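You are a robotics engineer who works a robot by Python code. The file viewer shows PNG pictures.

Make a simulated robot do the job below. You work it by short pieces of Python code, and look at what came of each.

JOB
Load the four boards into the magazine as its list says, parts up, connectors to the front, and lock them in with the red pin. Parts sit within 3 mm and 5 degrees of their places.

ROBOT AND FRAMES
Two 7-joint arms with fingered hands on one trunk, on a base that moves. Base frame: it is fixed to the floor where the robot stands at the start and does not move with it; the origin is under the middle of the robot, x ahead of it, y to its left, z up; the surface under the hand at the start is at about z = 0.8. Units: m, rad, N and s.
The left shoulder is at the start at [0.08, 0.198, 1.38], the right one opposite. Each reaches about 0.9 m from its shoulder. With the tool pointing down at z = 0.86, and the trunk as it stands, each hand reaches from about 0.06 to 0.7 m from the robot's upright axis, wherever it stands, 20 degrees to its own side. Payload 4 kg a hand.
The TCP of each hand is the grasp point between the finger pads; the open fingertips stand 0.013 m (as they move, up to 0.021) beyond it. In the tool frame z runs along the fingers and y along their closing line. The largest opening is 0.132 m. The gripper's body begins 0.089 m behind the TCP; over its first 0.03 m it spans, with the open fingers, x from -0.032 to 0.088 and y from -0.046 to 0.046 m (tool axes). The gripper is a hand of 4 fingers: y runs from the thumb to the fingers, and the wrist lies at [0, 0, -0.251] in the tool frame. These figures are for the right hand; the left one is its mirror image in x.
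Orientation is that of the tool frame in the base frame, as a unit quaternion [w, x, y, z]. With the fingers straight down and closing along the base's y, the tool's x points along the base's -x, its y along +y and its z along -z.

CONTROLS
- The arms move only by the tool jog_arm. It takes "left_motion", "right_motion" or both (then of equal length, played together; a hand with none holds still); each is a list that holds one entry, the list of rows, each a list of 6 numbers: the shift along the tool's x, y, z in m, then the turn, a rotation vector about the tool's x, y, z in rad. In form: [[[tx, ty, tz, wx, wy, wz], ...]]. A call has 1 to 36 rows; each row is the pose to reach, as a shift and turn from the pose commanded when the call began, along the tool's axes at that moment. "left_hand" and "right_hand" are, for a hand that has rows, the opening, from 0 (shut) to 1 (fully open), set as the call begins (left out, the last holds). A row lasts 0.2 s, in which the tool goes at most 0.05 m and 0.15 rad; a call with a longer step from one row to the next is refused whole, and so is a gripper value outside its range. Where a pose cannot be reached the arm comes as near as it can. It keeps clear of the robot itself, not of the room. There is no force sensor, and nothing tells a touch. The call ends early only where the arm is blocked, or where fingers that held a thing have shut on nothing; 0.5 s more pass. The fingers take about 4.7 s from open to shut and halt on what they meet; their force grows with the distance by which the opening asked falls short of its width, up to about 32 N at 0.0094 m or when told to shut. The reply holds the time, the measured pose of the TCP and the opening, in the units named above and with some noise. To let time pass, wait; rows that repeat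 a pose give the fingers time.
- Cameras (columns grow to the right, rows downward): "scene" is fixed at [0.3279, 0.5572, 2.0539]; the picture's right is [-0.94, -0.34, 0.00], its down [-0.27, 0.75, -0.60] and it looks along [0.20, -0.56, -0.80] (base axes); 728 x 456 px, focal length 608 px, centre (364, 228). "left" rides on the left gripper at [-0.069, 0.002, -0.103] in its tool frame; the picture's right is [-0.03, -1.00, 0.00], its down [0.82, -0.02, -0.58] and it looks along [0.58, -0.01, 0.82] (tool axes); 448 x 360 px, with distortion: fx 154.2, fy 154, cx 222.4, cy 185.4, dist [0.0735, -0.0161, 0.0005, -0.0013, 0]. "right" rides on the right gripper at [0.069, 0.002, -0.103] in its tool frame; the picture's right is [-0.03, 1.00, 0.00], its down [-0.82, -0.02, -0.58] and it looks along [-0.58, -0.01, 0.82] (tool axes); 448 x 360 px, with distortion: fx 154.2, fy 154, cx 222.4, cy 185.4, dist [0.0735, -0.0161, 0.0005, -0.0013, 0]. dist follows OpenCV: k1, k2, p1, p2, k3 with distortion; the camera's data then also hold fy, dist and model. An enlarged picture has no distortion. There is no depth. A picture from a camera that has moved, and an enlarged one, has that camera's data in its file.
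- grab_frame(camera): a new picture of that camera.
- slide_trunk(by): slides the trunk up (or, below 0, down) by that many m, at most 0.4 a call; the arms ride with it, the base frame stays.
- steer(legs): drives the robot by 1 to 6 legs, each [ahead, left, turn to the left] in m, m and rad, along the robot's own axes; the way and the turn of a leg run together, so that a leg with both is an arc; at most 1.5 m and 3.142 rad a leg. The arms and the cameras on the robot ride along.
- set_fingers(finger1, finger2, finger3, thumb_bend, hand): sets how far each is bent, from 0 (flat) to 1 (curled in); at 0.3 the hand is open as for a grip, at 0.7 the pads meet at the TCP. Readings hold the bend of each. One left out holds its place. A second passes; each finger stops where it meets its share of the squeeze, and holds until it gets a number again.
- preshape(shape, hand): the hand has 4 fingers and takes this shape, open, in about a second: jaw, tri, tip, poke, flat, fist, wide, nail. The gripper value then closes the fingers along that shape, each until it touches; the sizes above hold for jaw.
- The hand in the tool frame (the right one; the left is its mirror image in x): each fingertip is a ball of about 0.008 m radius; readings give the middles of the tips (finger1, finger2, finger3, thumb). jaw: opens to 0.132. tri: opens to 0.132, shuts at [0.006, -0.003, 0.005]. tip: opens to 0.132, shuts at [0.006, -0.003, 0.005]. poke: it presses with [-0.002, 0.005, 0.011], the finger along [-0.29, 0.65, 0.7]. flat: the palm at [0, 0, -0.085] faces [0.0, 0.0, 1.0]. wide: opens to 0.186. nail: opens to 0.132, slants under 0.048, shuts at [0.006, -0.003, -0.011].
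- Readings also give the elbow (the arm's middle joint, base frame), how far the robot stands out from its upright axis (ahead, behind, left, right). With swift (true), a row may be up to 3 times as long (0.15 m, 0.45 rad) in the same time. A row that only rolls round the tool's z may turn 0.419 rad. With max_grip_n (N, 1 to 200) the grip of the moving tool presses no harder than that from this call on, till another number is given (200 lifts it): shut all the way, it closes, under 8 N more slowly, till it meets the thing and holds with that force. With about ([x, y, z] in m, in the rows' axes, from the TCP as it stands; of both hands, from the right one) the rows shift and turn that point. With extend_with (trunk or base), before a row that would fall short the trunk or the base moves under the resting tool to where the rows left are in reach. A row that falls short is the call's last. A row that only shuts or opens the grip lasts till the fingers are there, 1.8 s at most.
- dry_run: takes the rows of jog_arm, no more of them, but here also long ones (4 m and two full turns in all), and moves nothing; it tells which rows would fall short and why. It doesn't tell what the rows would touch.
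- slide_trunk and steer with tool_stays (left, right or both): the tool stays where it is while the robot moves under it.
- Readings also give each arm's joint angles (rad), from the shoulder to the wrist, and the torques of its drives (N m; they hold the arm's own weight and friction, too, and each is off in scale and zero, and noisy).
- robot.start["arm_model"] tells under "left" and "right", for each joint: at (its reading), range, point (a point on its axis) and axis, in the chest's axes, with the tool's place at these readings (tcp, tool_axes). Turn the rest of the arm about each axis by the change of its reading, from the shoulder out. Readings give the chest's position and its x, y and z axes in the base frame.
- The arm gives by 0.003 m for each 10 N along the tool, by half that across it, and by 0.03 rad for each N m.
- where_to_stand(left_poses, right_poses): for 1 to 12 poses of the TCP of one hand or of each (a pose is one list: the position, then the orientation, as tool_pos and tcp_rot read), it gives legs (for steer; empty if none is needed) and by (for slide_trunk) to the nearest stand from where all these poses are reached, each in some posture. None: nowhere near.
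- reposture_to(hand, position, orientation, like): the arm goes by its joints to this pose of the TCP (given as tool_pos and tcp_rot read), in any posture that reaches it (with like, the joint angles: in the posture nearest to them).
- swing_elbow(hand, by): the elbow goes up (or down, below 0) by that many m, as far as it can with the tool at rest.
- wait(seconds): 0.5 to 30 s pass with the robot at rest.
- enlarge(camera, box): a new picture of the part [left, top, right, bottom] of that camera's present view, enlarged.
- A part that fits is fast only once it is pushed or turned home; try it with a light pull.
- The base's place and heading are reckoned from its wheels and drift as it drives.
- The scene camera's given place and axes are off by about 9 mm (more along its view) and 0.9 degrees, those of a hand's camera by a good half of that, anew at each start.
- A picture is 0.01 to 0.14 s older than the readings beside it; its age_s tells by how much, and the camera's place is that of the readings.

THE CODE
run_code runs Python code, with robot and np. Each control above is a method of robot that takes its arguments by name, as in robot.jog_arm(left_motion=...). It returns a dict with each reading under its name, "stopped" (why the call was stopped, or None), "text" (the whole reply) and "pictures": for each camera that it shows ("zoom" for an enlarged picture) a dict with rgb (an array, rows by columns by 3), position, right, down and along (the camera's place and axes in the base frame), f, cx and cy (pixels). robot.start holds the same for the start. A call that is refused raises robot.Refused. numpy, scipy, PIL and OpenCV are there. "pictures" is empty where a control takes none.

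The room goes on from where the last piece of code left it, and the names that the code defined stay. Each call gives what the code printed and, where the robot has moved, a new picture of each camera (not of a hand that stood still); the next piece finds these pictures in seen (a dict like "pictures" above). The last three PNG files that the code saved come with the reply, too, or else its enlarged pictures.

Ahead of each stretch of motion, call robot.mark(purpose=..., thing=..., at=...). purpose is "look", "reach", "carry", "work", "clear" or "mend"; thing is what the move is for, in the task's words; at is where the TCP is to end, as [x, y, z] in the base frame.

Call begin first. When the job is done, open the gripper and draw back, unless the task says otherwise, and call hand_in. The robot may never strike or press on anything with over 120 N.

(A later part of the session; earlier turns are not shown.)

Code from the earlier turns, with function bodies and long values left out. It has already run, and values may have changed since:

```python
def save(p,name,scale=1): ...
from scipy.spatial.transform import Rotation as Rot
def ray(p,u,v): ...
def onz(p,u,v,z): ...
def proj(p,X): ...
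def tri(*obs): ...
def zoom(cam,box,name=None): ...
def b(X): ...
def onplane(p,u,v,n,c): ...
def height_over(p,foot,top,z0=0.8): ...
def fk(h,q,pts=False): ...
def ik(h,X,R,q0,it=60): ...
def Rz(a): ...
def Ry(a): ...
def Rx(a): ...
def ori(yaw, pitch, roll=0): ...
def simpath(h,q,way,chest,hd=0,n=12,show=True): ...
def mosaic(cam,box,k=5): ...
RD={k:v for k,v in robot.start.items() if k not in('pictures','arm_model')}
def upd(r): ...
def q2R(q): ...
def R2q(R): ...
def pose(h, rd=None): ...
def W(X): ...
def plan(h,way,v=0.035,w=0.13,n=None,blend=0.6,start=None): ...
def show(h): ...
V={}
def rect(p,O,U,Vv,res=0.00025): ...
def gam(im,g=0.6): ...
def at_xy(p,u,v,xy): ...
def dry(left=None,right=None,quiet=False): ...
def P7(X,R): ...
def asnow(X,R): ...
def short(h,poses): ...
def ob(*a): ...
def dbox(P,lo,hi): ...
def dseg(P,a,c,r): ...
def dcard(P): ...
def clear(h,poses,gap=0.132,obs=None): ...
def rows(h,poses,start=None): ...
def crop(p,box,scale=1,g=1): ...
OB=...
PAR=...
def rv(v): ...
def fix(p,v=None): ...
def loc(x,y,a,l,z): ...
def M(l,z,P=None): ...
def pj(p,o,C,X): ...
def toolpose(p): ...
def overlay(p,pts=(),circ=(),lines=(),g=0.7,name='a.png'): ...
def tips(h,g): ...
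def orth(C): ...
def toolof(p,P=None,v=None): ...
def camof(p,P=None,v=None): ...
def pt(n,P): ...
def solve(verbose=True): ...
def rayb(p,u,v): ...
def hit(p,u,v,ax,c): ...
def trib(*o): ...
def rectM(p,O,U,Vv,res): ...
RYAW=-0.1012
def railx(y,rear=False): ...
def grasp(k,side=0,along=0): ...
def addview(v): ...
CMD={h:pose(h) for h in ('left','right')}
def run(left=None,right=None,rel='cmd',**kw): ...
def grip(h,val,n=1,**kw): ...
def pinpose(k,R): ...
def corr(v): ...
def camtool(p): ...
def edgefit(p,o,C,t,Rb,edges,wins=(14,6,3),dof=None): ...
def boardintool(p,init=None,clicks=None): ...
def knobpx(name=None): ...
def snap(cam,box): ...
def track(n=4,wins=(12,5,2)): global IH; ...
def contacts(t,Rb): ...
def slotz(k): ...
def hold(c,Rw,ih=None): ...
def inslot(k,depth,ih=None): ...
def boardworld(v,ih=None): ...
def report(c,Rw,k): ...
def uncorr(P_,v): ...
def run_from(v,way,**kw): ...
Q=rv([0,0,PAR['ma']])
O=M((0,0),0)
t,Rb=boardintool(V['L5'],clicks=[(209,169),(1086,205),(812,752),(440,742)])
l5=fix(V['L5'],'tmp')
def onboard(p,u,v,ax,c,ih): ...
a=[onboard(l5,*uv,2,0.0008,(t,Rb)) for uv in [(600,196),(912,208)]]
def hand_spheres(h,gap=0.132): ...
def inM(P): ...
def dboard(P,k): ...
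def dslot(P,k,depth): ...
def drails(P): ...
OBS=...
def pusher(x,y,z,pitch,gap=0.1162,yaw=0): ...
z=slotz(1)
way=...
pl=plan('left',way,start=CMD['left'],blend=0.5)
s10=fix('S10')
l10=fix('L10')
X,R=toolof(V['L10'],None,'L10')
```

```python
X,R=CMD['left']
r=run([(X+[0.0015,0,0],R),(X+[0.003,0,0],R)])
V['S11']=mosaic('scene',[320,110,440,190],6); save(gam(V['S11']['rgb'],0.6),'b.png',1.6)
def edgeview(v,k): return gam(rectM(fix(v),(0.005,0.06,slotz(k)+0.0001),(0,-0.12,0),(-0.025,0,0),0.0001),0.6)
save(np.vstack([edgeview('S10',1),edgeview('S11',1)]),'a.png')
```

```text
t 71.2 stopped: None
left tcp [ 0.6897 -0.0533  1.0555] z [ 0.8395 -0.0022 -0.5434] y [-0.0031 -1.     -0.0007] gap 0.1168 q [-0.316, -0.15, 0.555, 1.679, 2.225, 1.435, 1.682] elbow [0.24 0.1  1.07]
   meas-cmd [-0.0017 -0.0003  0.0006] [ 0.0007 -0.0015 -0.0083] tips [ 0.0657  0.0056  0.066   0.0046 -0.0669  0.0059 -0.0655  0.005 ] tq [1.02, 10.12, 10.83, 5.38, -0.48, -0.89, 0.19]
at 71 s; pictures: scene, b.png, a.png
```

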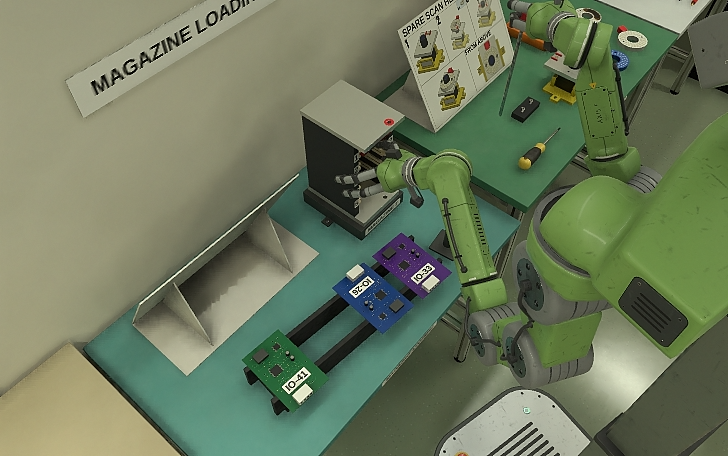

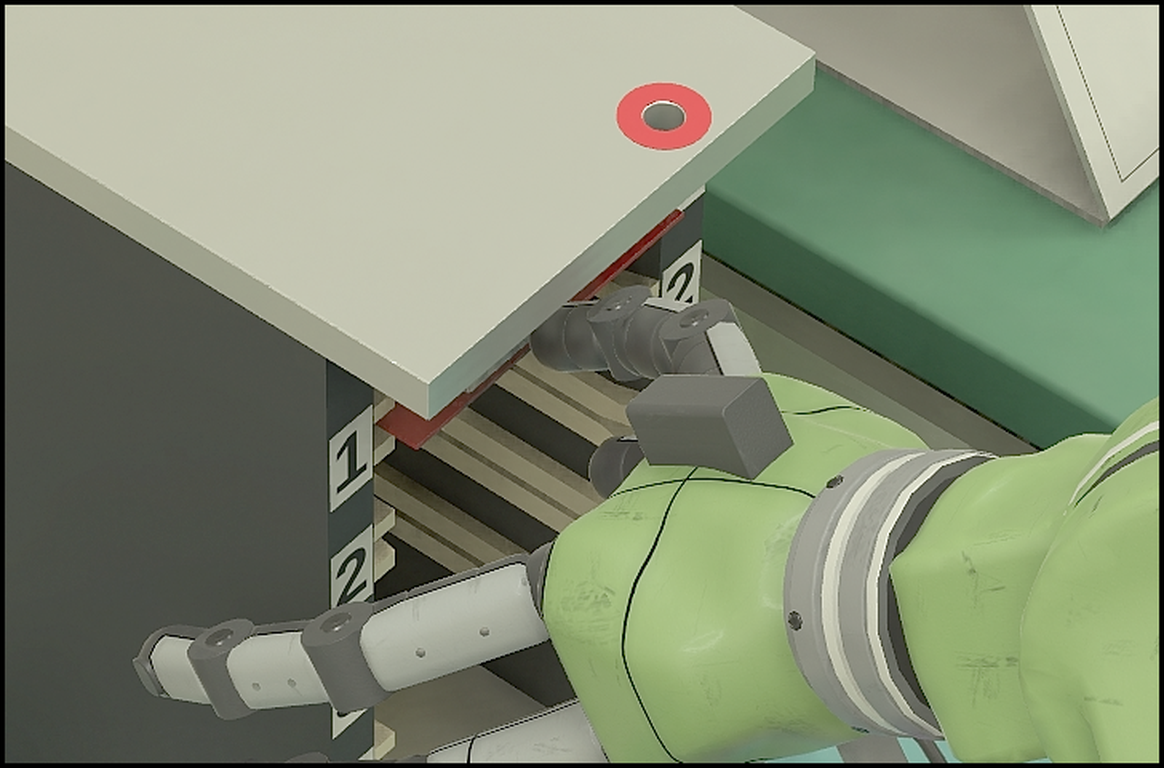

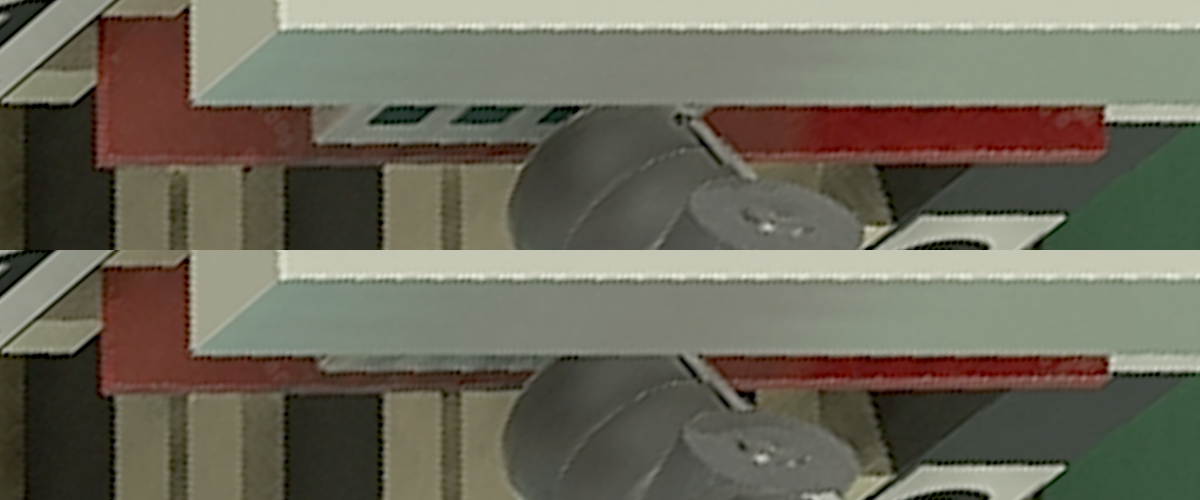

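```python
X,R=CMD['left']
r=run([(X+[0.002,0,0],R)])
V['S12']=mosaic('scene',[320,110,440,190],6)
save(np.vstack([edgeview('S11',1),edgeview('S12',1)]),'a.png'); print(RD['left_fingertips'])
```

```text
t 71.8 stopped: None
left tcp [ 0.6904 -0.0527  1.0571] z [ 0.8409 -0.0083 -0.5411] y [-0.0103 -0.9999 -0.0006] gap 0.1173 q [-0.309, -0.148, 0.555, 1.677, 2.239, 1.428, 1.672] elbow [0.24 0.1  1.07]
   meas-cmd [-0.0031  0.0003  0.0022] [ 0.0005 -0.0042 -0.0155] tips [ 0.0657  0.0056  0.0657  0.0065 -0.0669  0.0059 -0.0655  0.005 ] tq [2.02, 11.66, 11.67, 5.67, -0.81, -1.4, 0.33]
[[-0.0178, 0.0657, 0.0056], [0.0176, 0.0657, 0.0065], [0.0174, -0.0669, 0.0059], [-0.0177, -0.0655, 0.005]]
at 72 s; pictures: scene, a.png
```

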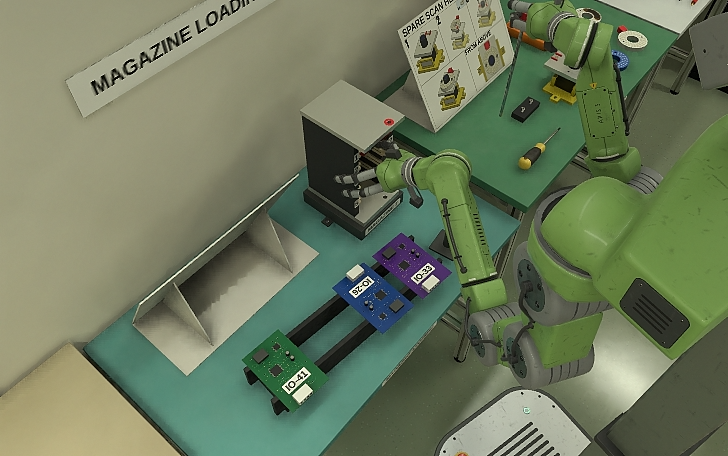

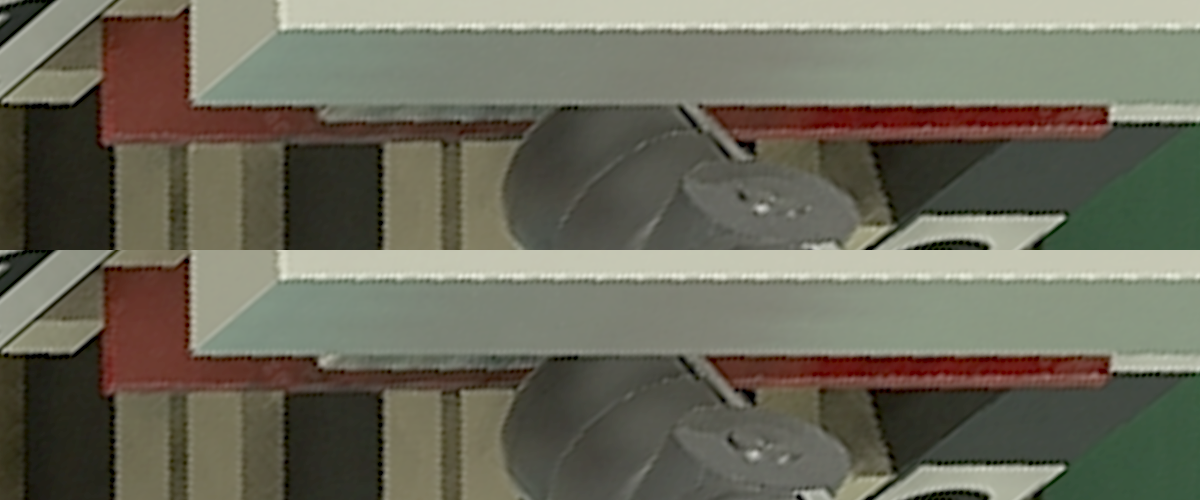

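```python
PG=3; CZ=-0.015; NOM=ori(0,PG,-180).T
Xg,Rg=grasp('P',-0.0005,0.0012); print(Xg)
pl=plan('left',[pusher(-0.06,0.008,slotz(1)+0.004,52)+(0.025,),(Xg-0.085*Rg[:,2],ori(np.degrees(RYAW),10,-180),0.035),(Xg-0.04*Rg[:,2],Rg,0.02)],start=CMD['left'],blend=0.5)
clear('left',pl,0.116); clear('left',pl,0.116,{k:(lambda P,k=k:dboard(P,k)) for k in 'PB'})
robot.mark(purpose='reach',thing='purple board IO-33',at=W(Xg))
r=run(pl,left_hand=0.82)
V['L11']=mosaic('left',[100,60,420,300],5); save(gam(V['L11']['rgb'],0.55),'a.png')
def expect(k,v):
    X,R=toolof(V[v]); Rw=rv([0,0,PAR[k+'a']+(np.pi if k=='B' else 0)]); return R.T@(np.array([PAR[k+'x'],PAR[k+'y'],PAR['bz']-0.0008])-X),R.T@Rw
e=expect('P','L11'); IH=boardintool(V['L11'],e); print('expected',e[0],np.degrees(Rot.from_matrix(NOM.T@e[1]).as_rotvec()))
```

```text
[ 0.4872 -0.0249  0.855 ]
left {'top': (0.009, 0), 'walls': (0.035, 0), 'foot': (0.173, 3), 'rails': (0.016, 11), 'card': (0.07, 0), 'holder': (0.062, 11)}
left {'P': (0.016, 11), 'B': (0.013, 11)}
t 75.0 stopped: None
left tcp [ 0.4851 -0.0249  0.8958] z [ 0.0513 -0.0077 -0.9987] y [-0.1061 -0.9944  0.0022] gap 0.1075 q [-0.253, -0.363, 0.745, 1.525, 2.239, 2.36, 1.086] elbow [0.21 0.13 1.08]
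   meas-cmd [-0.0001 -0.0001  0.0009] [-0.0021  0.0007 -0.0051] tips [ 0.0618  0.006   0.0614  0.0062 -0.0622  0.0064 -0.0616  0.0051] tq [0.66, 6.54, 10.12, 4.93, -0.09, 0.06, 0.08]
edge inliers [60, 60, 39, 60] rms 0.31
board in tool [ 0.036  -0.0008  0.0271] roll,pitch,yaw [-0.0138  0.1038  1.0144] contact z at x=+-.018: [0.0262, 0.0242]
expected [ 0.0352 -0.0013  0.0277] [0.0024 0.0368 1.0694]
at 75 s; pictures: scene, left, a.png
```

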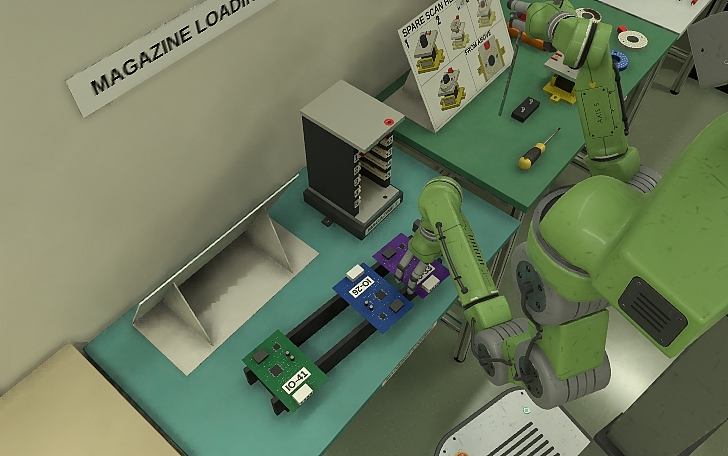

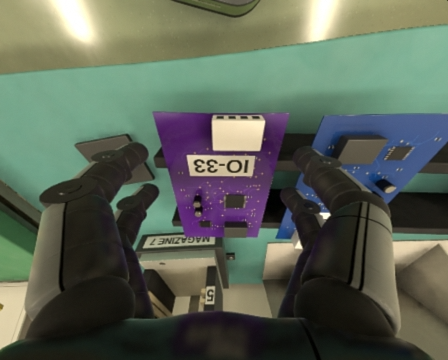

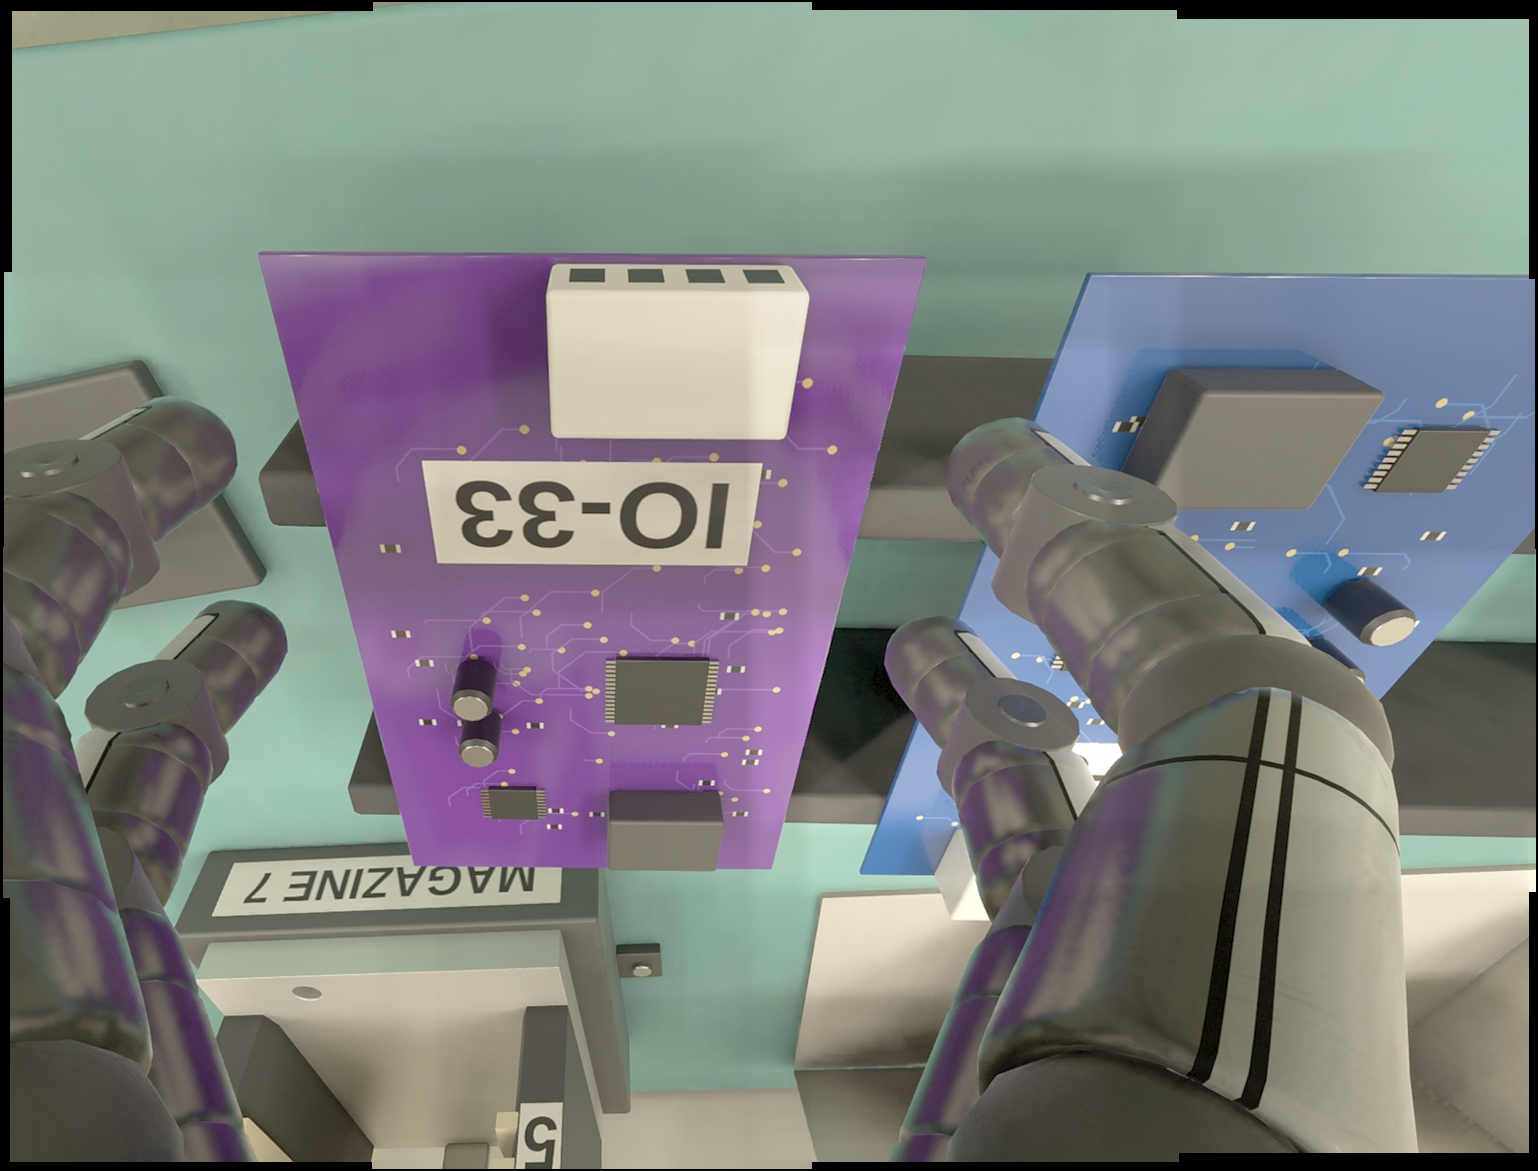

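```python
X,R=CMD['left']
r=run(plan('left',[(X+R@[0.0003,0,0.040],R,0.013)],start=CMD['left'],blend=0.4))
IH=(IH[0]-[0.0003,0,0.040],IH[1]); p=track(1); c_=contacts(*IH); print(c_)
assert abs(c_[:,2].mean()+0.015)<0.003 and abs(c_[:,1].mean())<0.002
r=grip('left',0.0,n=1,max_grip_n=7); print(RD['left_bend'])
p=track(3,wins=(20,10,5,2)); save(gam(p['rgb'],0.6),'a.png',2); print(contacts(*IH))
```

```text
t 76.3 stopped: None
left tcp [ 0.4867 -0.0258  0.8551] z [ 0.0513 -0.0077 -0.9987] y [-0.1061 -0.9944  0.0022] gap 0.1075 q [-0.251, -0.312, 0.616, 1.503, 2.351, 2.189, 1.199] elbow [0.2  0.12 1.07]
   meas-cmd [-0.0008 -0.0008  0.0001] [-0.0021  0.0007 -0.0051] tips [ 0.0618  0.006   0.0614  0.0062 -0.0622  0.0064 -0.0616  0.0051] tq [0.51, 6.18, 10.38, 4.98, -0.03, -0.06, 0.17]
edge inliers [60, 60, 42, 60] rms 0.28
[ 0.0362 -0.0007 -0.0135] [-0.189   0.1143  0.9899]
[[ 0.018   0.0495 -0.0146]
 [-0.018   0.0501 -0.0166]
 [ 0.018  -0.0503 -0.0143]
 [-0.018  -0.0497 -0.0163]]
t 78.4 stopped: None
left tcp [ 0.4866 -0.0257  0.8551] z [ 0.0513 -0.0077 -0.9987] y [-0.1061 -0.9944  0.0022] gap 0.0792 q [-0.251, -0.312, 0.616, 1.503, 2.351, 2.189, 1.199] elbow [0.2  0.12 1.07]
   meas-cmd [-0.001  -0.0007  0.0001] [-0.0021  0.0007 -0.0051] tips [ 0.0493  0.0045  0.0474  0.0057 -0.0436  0.0056 -0.0513  0.0055] tq [0.5, 7.48, 10.01, 4.99, -0.06, 0.03, 0.11]
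[0.46, 0.46, 0.49, 0.45]
edge inliers [60, 47, 42, 48] rms 0.29
[ 0.0366  0.001  -0.0138] [-0.2211 -0.1107  1.6098]
edge inliers [60, 47, 42, 47] rms 0.28
[ 0.0366  0.001  -0.0138] [-0.1995 -0.105   1.5999]
edge inliers [60, 47, 42, 48] rms 0.28
[ 0.0366  0.001  -0.0139] [-0.2348 -0.1009  1.6057]
[[ 0.018   0.0514 -0.015 ]
 [-0.018   0.0524 -0.0168]
 [ 0.018  -0.0484 -0.0146]
 [-0.018  -0.0474 -0.0164]]
at 78 s; pictures: scene, left, a.png
```

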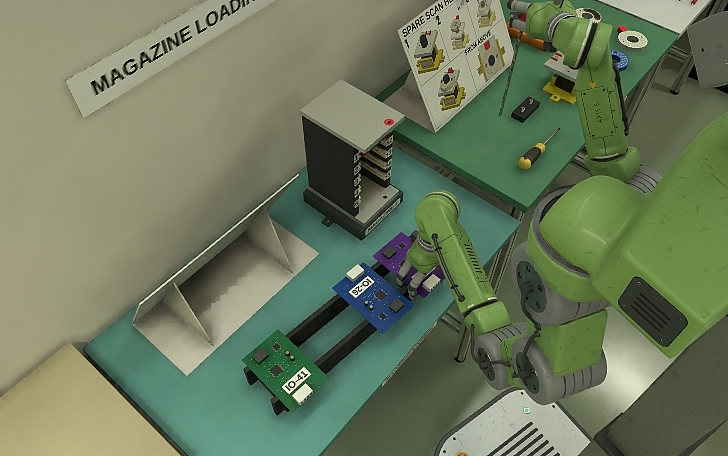

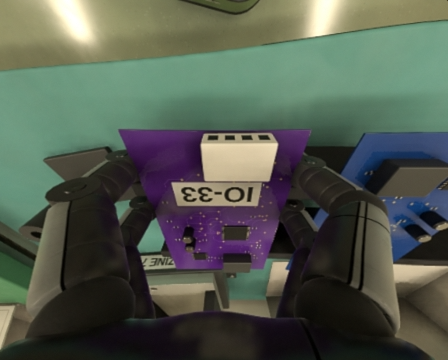

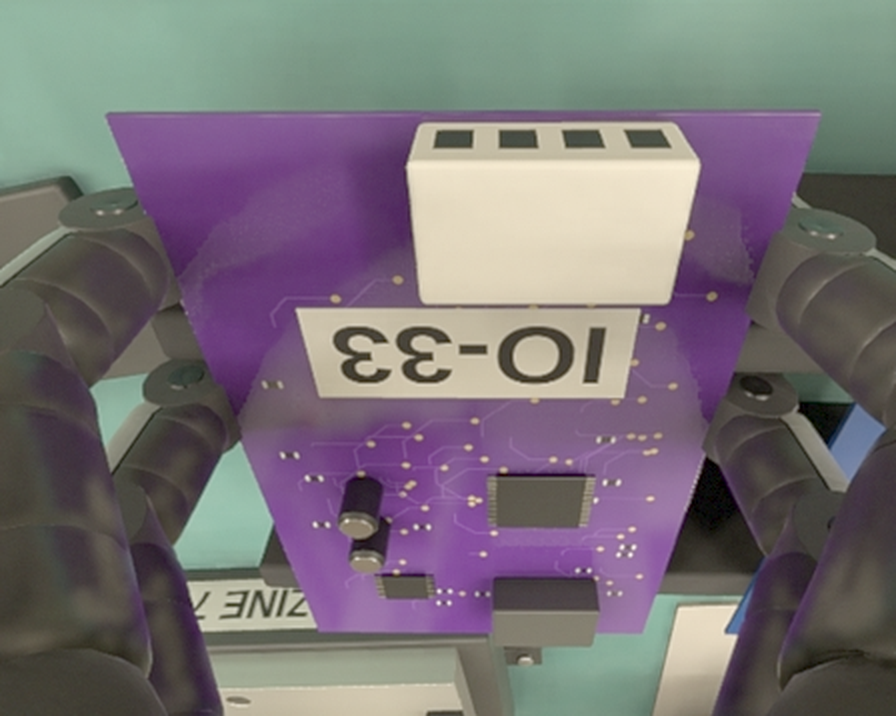

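```python
robot.mark(purpose='carry',thing='purple board IO-33',at=W(inslot(2,0.055)[0]))
def liftcheck(h=0.03):
    X,R=CMD['left']; old=IH
    run(plan('left',[(X-h*R[:,2],R,0.015)],start=CMD['left'],blend=0.3)); track(1,wins=(20,10,5,2))
    d=np.degrees(np.linalg.norm(Rot.from_matrix(old[1].T@IH[1]).as_rotvec())); print('shift',IH[0]-old[0],d); assert d<1.5
liftcheck()
pl=plan('left',[hold((0.535,-0.04,0.945),Rz(-4))+(0.03,),hold((0.605,-0.12,slotz(2)),Rz(0))+(0.03,),inslot(2,-0.012)+(0.015,)],start=CMD['left'],blend=0.6); clear('left',pl,0.085)
r=run(pl); knobpx()
V['L12']=mosaic('left',[100,100,350,340],5); save(gam(V['L12']['rgb'],0.55),'a.png'); IH=boardintool(V['L12'],IH); report(*boardworld('L12'),2)
```

```text
t 79.6 stopped: None
left tcp [ 0.4864 -0.0258  0.8854] z [ 0.0531 -0.0054 -0.9986] y [-0.1041 -0.9946 -0.0002] gap 0.0792 q [-0.251, -0.344, 0.703, 1.525, 2.267, 2.318, 1.114] elbow [0.21 0.13 1.08]
   meas-cmd [ 0.0004 -0.001   0.0004] [ 0.0001 -0.001  -0.0031] tips [ 0.0493  0.0045  0.0474  0.0057 -0.0436  0.0056 -0.0521  0.0037] tq [0.75, 7.65, 10.5, 4.62, -0.11, 0.04, 0.13]
edge inliers [60, 45, 42, 48] rms 0.31
[ 0.0365  0.0011 -0.0138] [0.0708 0.0296 1.6129]
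shift [-0.      0.0002  0.0001] 0.33236525410642903
left {'top': (0.047, 9), 'walls': (0.089, 9), 'foot': (0.156, 9), 'rails': (0.01, 0), 'card': (0.189, 9), 'holder': (0.072, 0)}
t 82.0 stopped: None
left tcp [ 0.5924 -0.1229  1.0058] z [ 0.0473 -0.0043 -0.9989] y [-0.0286 -0.9996  0.003 ] gap 0.0791 q [-0.325, 0.183, 0.82, 1.031, 2.018, 2.639, 1.012] elbow [0.34 0.04 1.16]
   meas-cmd [-0.0003  0.0005  0.0003] [-0.0016  0.0055 -0.006 ] tips [ 0.0493  0.0045  0.0474  0.0057 -0.0436  0.0056 -0.0521  0.0037] tq [0.83, 13.94, 12.36, 4.89, 0.03, -0.09, 0.2]
knob box [  155   130   159   202 24898] [232.1 225.4]
edge inliers [60, 48, 41, 47] rms 0.27
board in tool [ 0.0366  0.0011 -0.0139] roll,pitch,yaw [ 0.033  -0.1292  1.6653] contact z at x=+-.018: [-0.0148, -0.0166]
corners NR NL FL FR (mm, slot frame)
 [[-172.3  -49.1    0.4]
 [-171.5   50.7    0.3]
 [ -11.8   49.6    0.3]
 [ -12.6  -50.2    0.3]] angles [-0.04  0.03 -0.41]
at 82 s; pictures: scene, left, a.png
```

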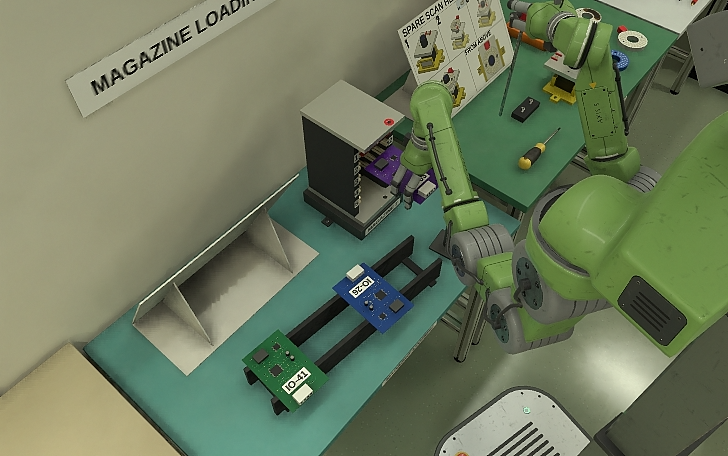

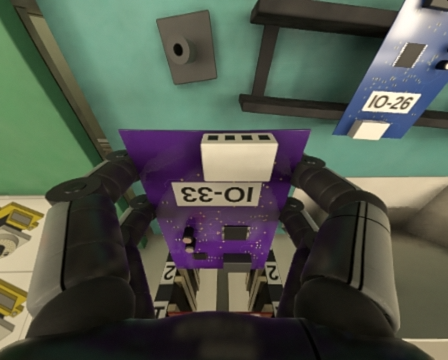

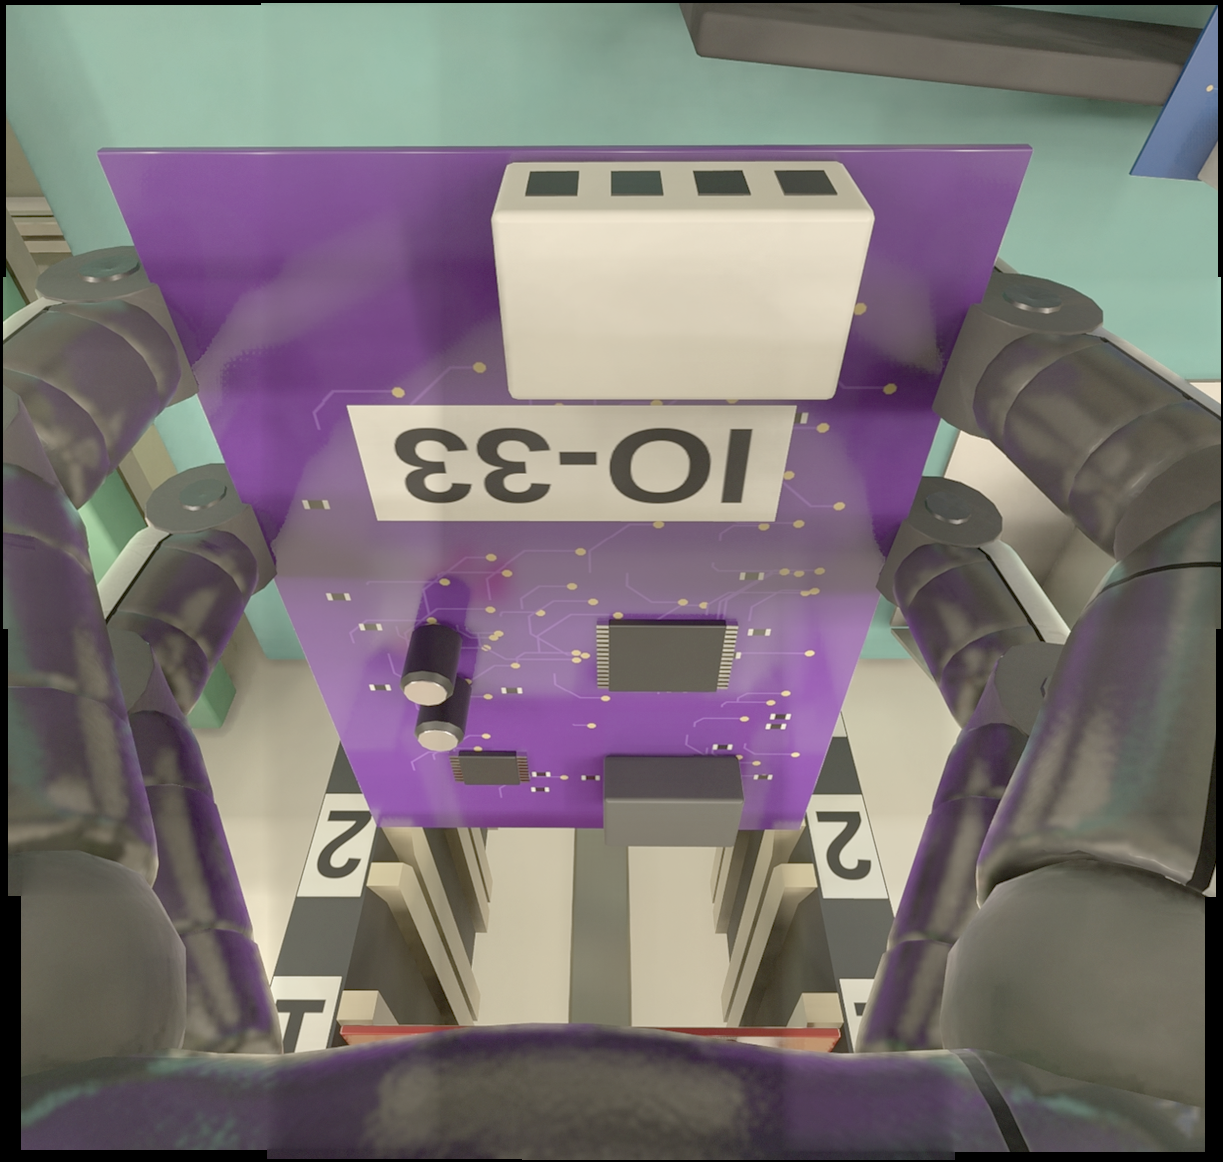

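```python
OB['L12']=dict(R2_OB=(327,793),R2_IT=(362,897),R2_OT=(296,897),L2_OB=(860,795),L2_OT=(886,899),L2_IT=(821,899),R1_IB=(341,976),R1_OB=(271,976),L1_IB=(839,979),B_FR=(1131,175)); addview('L12'); solve(False)
print(np.array([PAR[f'L12_{i}'] for i in range(6)])); IH=boardintool(V['L12'],IH); report(*boardworld('L12'),2)
clear('left',[inslot(2,0.054)],0.085)
assert np.abs(corr('L12')).max()<0.002
r=run_from('L12',[inslot(2,-0.004)+(0.008,),inslot(2,0.015)+(0.008,),inslot(2,0.054)+(0.012,)])
save(gam(zoom('left',[100,100,350,300])['rgb'],0.6),'a.png',2); save(gam(zoom('scene',[335,135,445,220])['rgb'],0.6),'b.png',1.4)
```

```text
cost 264.1582949916004
[-0.0001 -0.0002  0.0004  0.0002 -0.0003 -0.0001]
edge inliers [60, 48, 41, 47] rms 0.27
board in tool [ 0.0365  0.0011 -0.014 ] roll,pitch,yaw [ 0.0478 -0.131   1.6733] contact z at x=+-.018: [-0.0149, -0.0167]
corners NR NL FL FR (mm, slot frame)
 [[-172.4  -49.3    0.9]
 [-171.7   50.5    0.8]
 [ -12.    49.4    0.8]
 [ -12.7  -50.4    0.9]] angles [-0.02  0.01 -0.4 ]
left {'top': (-0.005, 0), 'walls': (0.033, 0), 'foot': (0.139, 0), 'rails': (0.137, 0), 'card': (0.141, 0), 'holder': (0.16, 0)}
t 84.3 stopped: None
left tcp [ 0.6593 -0.1244  1.0057] z [ 0.0526  0.0009 -0.9986] y [-0.0163 -0.9999 -0.0018] gap 0.0791 q [-0.26, 0.473, 0.571, 0.911, 2.168, 2.452, 1.112] elbow [0.38 0.02 1.18]
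   meas-cmd [ 0.0003 -0.0011  0.001 ] [ 0.0027  0.0003 -0.0007] tips [ 0.0493  0.0045  0.0474  0.0057 -0.0436  0.0056 -0.0521  0.0037] tq [0.28, 17.88, 12.59, 4.65, -0.05, -0.06, 0.17]
at 84 s; pictures: scene, left, a.png, b.png
```

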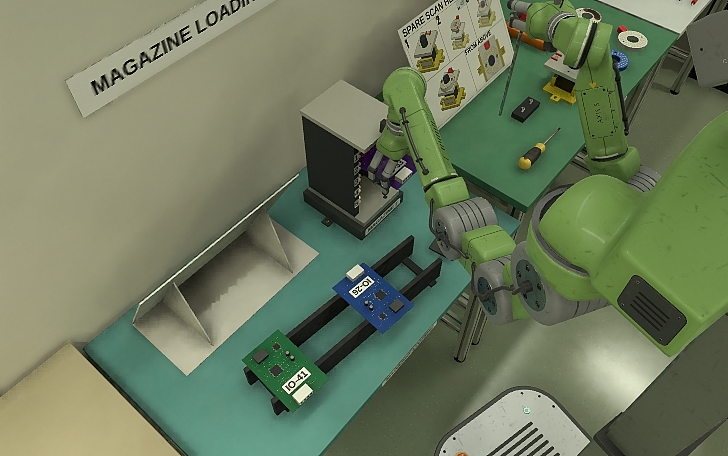

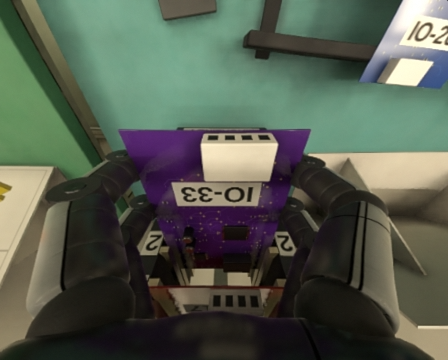

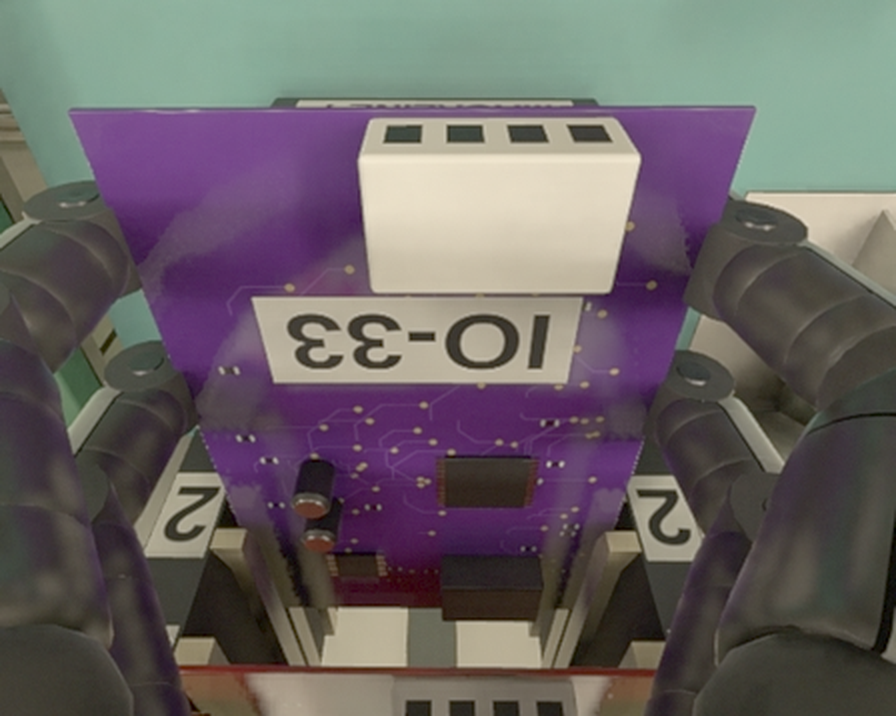

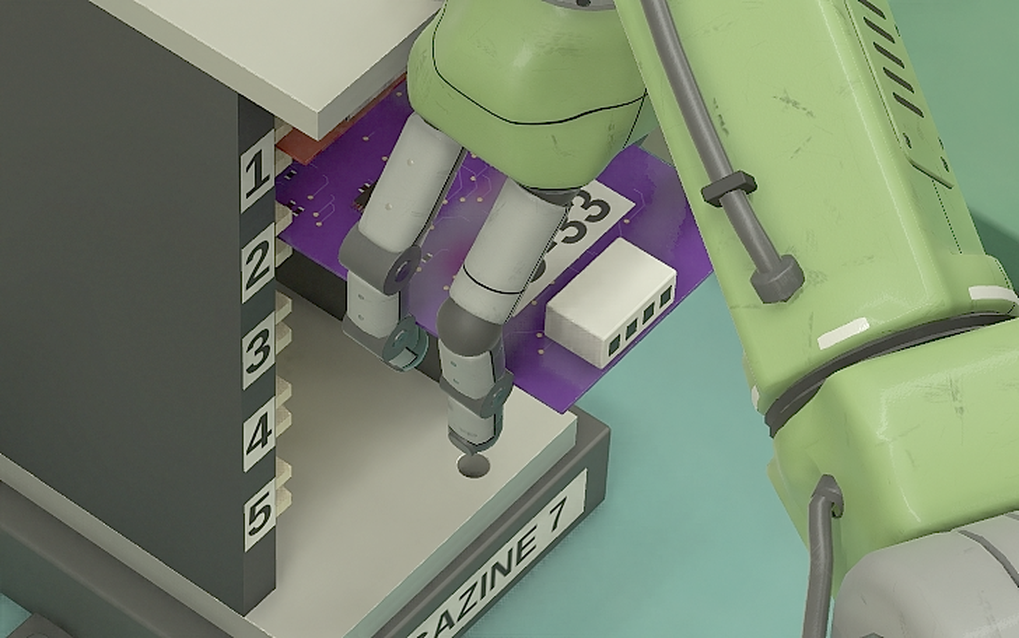

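```python
def clr(h,poses,gap,obs):
    S_=hand_spheres(h,gap); return {k:round(float(min((f(X+S_[:,:3]@R.T)-S_[:,3]).min() for X,R in poses)),4) for k,f in obs.items()}
def dense(poses,n=4):
    out=[]
    for (X0,R0_),(X1,R1_) in zip(poses[:-1],poses[1:]):
        v=Rot.from_matrix(R1_@R0_.T).as_rotvec()
        for s in np.arange(n)/n: out.append((X0+(X1-X0)*s,rv(v*s)@R0_))
    return out+[poses[-1]]
def pushplan(k,depth,pitch,filled,others=''):
    z=slotz(k); e=depth-0.16
    way=[pusher(e+0.02,-0.066,z-0.010,14)+(0.025,),pusher(e-0.023,-0.064,z-0.001,min(30,pitch))+(0.025,),pusher(e-0.027,0.006,z+0.004,pitch)+(0.025,),pusher(e-0.003,0.006,z+0.004,pitch)+(0.008,),pusher(-0.032,0.006,z+0.0062,pitch)+(0.014,),pusher(-0.0135,0.006,z+0.0062,pitch)+(0.005,)]
    pl=plan('left',way,start=CMD['left'],blend=0.5)
    obs=dict(OBS); obs.update({f's{j}':(lambda P,j=j:dslot(P,j,0.152)) for j in filled}); obs.update({c:(lambda P,c=c:dboard(P,c)) for c in others})
    a=clr('left',dense(pl[1:]),0.116,obs); D=dense(pl); n=[i for i,(X,R) in enumerate(D) if inM(X+R@[0.018,0.066,0.005])[1]>0.003][0]
    a.update(clr('left',D[:n],0.116,{'own':lambda P:dslot(P,k,depth)})); print(len(pl),a); assert min(a.values())>0.002
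    return pl
pl=pushplan(2,0.054,45,[1],'B')
robot.mark(purpose='clear',thing='purple board IO-33',at=W(CMD['left'][0]))
r=grip('left',0.88,n=1); assert RD['left_finger_gap']>0.112
save(gam(zoom('scene',[335,135,445,220])['rgb'],0.6),'a.png',1.2)
robot.mark(purpose='work',thing='purple board IO-33',at=W(pl[-1][0]))
r=run(pl)
V['S13']=mosaic('scene',[320,115,440,195],6); save(gam(V['S13']['rgb'],0.6),'b.png',1.4); save(np.vstack([edgeview('S13',1),edgeview('S13',2)]),'c.png'); knobpx()
```

```text
21 {'top': 0.0209, 'walls': 0.0341, 'foot': 0.1399, 'rails': 0.1227, 'card': 0.0796, 'holder': 0.1186, 's1': 0.0158, 'B': 0.1157, 'own': 0.0051}
t 85.8 stopped: None
left tcp [ 0.6592 -0.1245  1.0058] z [ 0.0526  0.0009 -0.9986] y [-0.0183 -0.9998 -0.0018] gap 0.1155 q [-0.26, 0.471, 0.571, 0.911, 2.168, 2.452, 1.112] elbow [0.38 0.02 1.18]
   meas-cmd [ 0.0001 -0.0012  0.0011] [ 0.0028  0.0004 -0.0027] tips [ 0.0663  0.0049  0.0652  0.0045 -0.0666  0.0045 -0.0655  0.0046] tq [0.44, 17.25, 12.6, 4.63, -0.07, -0.01, 0.09]
t 90.3 stopped: None
left tcp [ 0.6869 -0.0546  1.0192] z [ 0.7066 -0.0035 -0.7076] y [-0.0036 -1.      0.0014] gap 0.1153 q [-0.271, -0.056, 0.545, 1.59, 2.283, 1.646, 1.538] elbow [0.26 0.09 1.08]
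   meas-cmd [-0.0032 -0.0017  0.0011] [-0.0014  0.0007 -0.0091] tips [ 0.0663  0.0049  0.0673  0.0047 -0.0667  0.0054 -0.0655  0.0046] tq [1.03, 11.98, 11.38, 5.22, -0.59, -0.96, 0.25]
knob box [  155   130   159   201 24833] [232.  225.2]
at 90 s; pictures: scene, left, a.png, b.png, c.png
```

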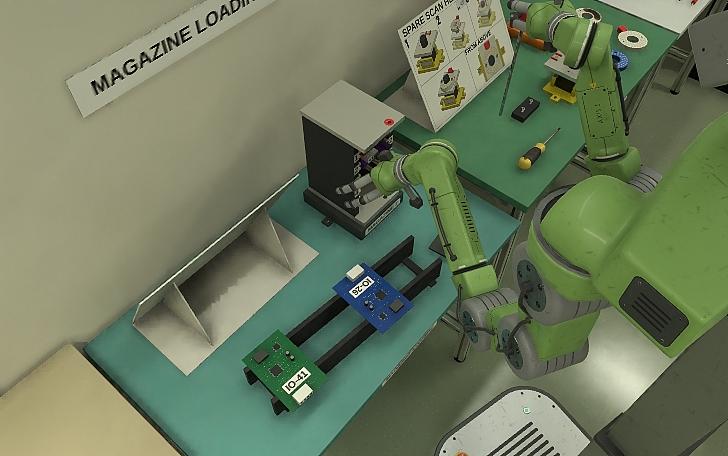

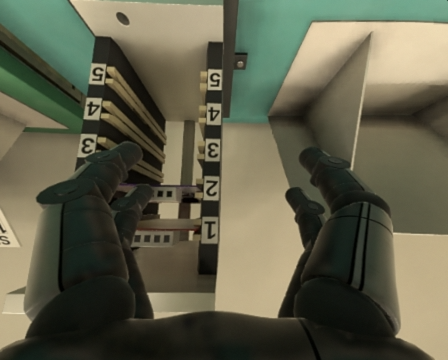

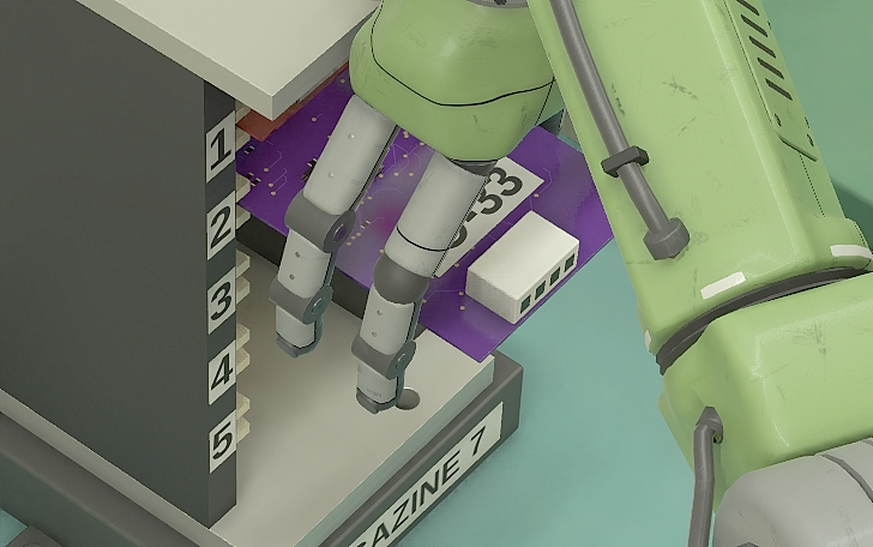

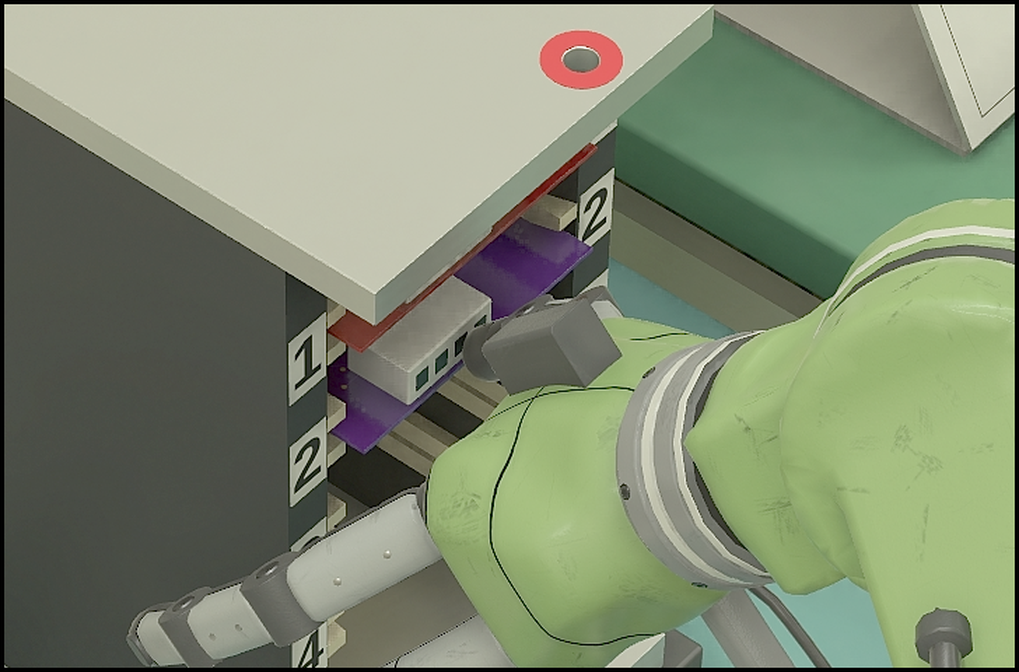

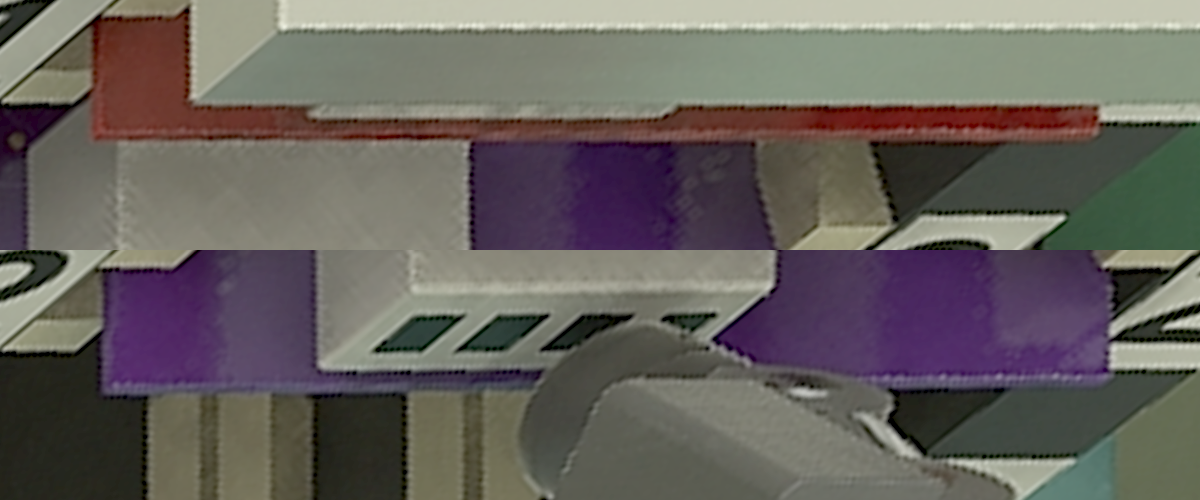

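```python
Xg,Rg=grasp('G',0,0.0012); Rg=Rz(1.0)@Rg; print(Xg)
for k,t0 in ((4,0.0362),(5,0.054)):
    for d in (0.045,0.05,0.055,0.06,0.065,0.07): print(k,d,clr('left',[inslot(k,d,(np.array([t0,0,-0.015+t0*0.0524]),NOM))],0.085,{n:OBS[n] for n in ('top','walls','foot')}))
pl=plan('left',[pusher(-0.06,0.012,slotz(2)+0.004,41)+(0.025,),(Xg-0.085*Rg[:,2]+[0.005,-0.02,0],ori(-5,6,-180),0.04),(Xg-0.04*Rg[:,2],Rg,0.02)],start=CMD['left'],blend=0.6)
a=clr('left',dense(pl),0.116,dict(OBS,**{k:(lambda P,k=k:dboard(P,k)) for k in 'GB'})); print(a); assert min(a.values())>0.005
robot.mark(purpose='reach',thing='green board IO-41',at=W(Xg))
r=run(pl,left_hand=0.82)
V['L13']=mosaic('left',[120,80,330,270],4); save(gam(V['L13']['rgb'],0.55),'a.png')
e=expect('G','L13'); IH=boardintool(V['L13'],e); print('expected',e[0],np.degrees(Rot.from_matrix(NOM.T@e[1]).as_rotvec())); print(contacts(*IH))
```

```text
[0.5251 0.3483 0.855 ]
4 0.045 {'top': 0.011, 'walls': 0.0432, 'foot': 0.062}
4 0.05 {'top': 0.0066, 'walls': 0.0385, 'foot': 0.061}
4 0.055 {'top': 0.0022, 'walls': 0.0335, 'foot': 0.0604}
4 0.06 {'top': -0.002, 'walls': 0.0285, 'foot': 0.0602}
4 0.065 {'top': -0.0067, 'walls': 0.0235, 'foot': 0.0601}
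4 0.07 {'top': -0.0117, 'walls': 0.0185, 'foot': 0.0601}
5 0.045 {'top': 0.0232, 'walls': 0.055, 'foot': 0.0361}
5 0.05 {'top': 0.0182, 'walls': 0.0514, 'foot': 0.0324}
5 0.055 {'top': 0.0132, 'walls': 0.048, 'foot': 0.0289}
5 0.06 {'top': 0.0082, 'walls': 0.0448, 'foot': 0.0259}
5 0.065 {'top': 0.0032, 'walls': 0.0413, 'foot': 0.0234}
5 0.07 {'top': -0.0018, 'walls': 0.0363, 'foot': 0.0215}
{'top': 0.0295, 'walls': 0.035, 'foot': 0.14, 'rails': 0.0152, 'card': 0.0823, 'holder': 0.1675, 'G': 0.0163, 'B': 0.0625}
t 94.1 stopped: None
left tcp [0.5239 0.3486 0.8967] z [ 0.057  -0.0045 -0.9984] y [-0.0916 -0.9958 -0.0007] gap 0.108 q [0.817, -0.194, 0.771, 1.283, 2.346, 2.286, 0.096] elbow [0.25 0.19 1.09]
   meas-cmd [0.0008 0.0001 0.0018] [ 0.0003 -0.0049 -0.0079] tips [ 0.0616  0.0049  0.0613  0.0057 -0.0621  0.0054 -0.0621  0.005 ] tq [0.42, 9.63, 10.49, 5.0, 0.05, -0.02, 0.16]
edge inliers [47, 57, 42, 57] rms 0.29
board in tool [0.0356 0.0008 0.027 ] roll,pitch,yaw [0.0078 0.3337 1.3045] contact z at x=+-.018: [0.026, 0.0239]
expected [ 0.0351 -0.0007  0.0288] [-0.0738  0.3011  1.3345]
[[ 0.018   0.0511  0.026 ]
 [-0.018   0.0519  0.0239]
 [ 0.018  -0.0487  0.026 ]
 [-0.018  -0.0479  0.0239]]
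at 94 s; pictures: scene, left, a.png
```

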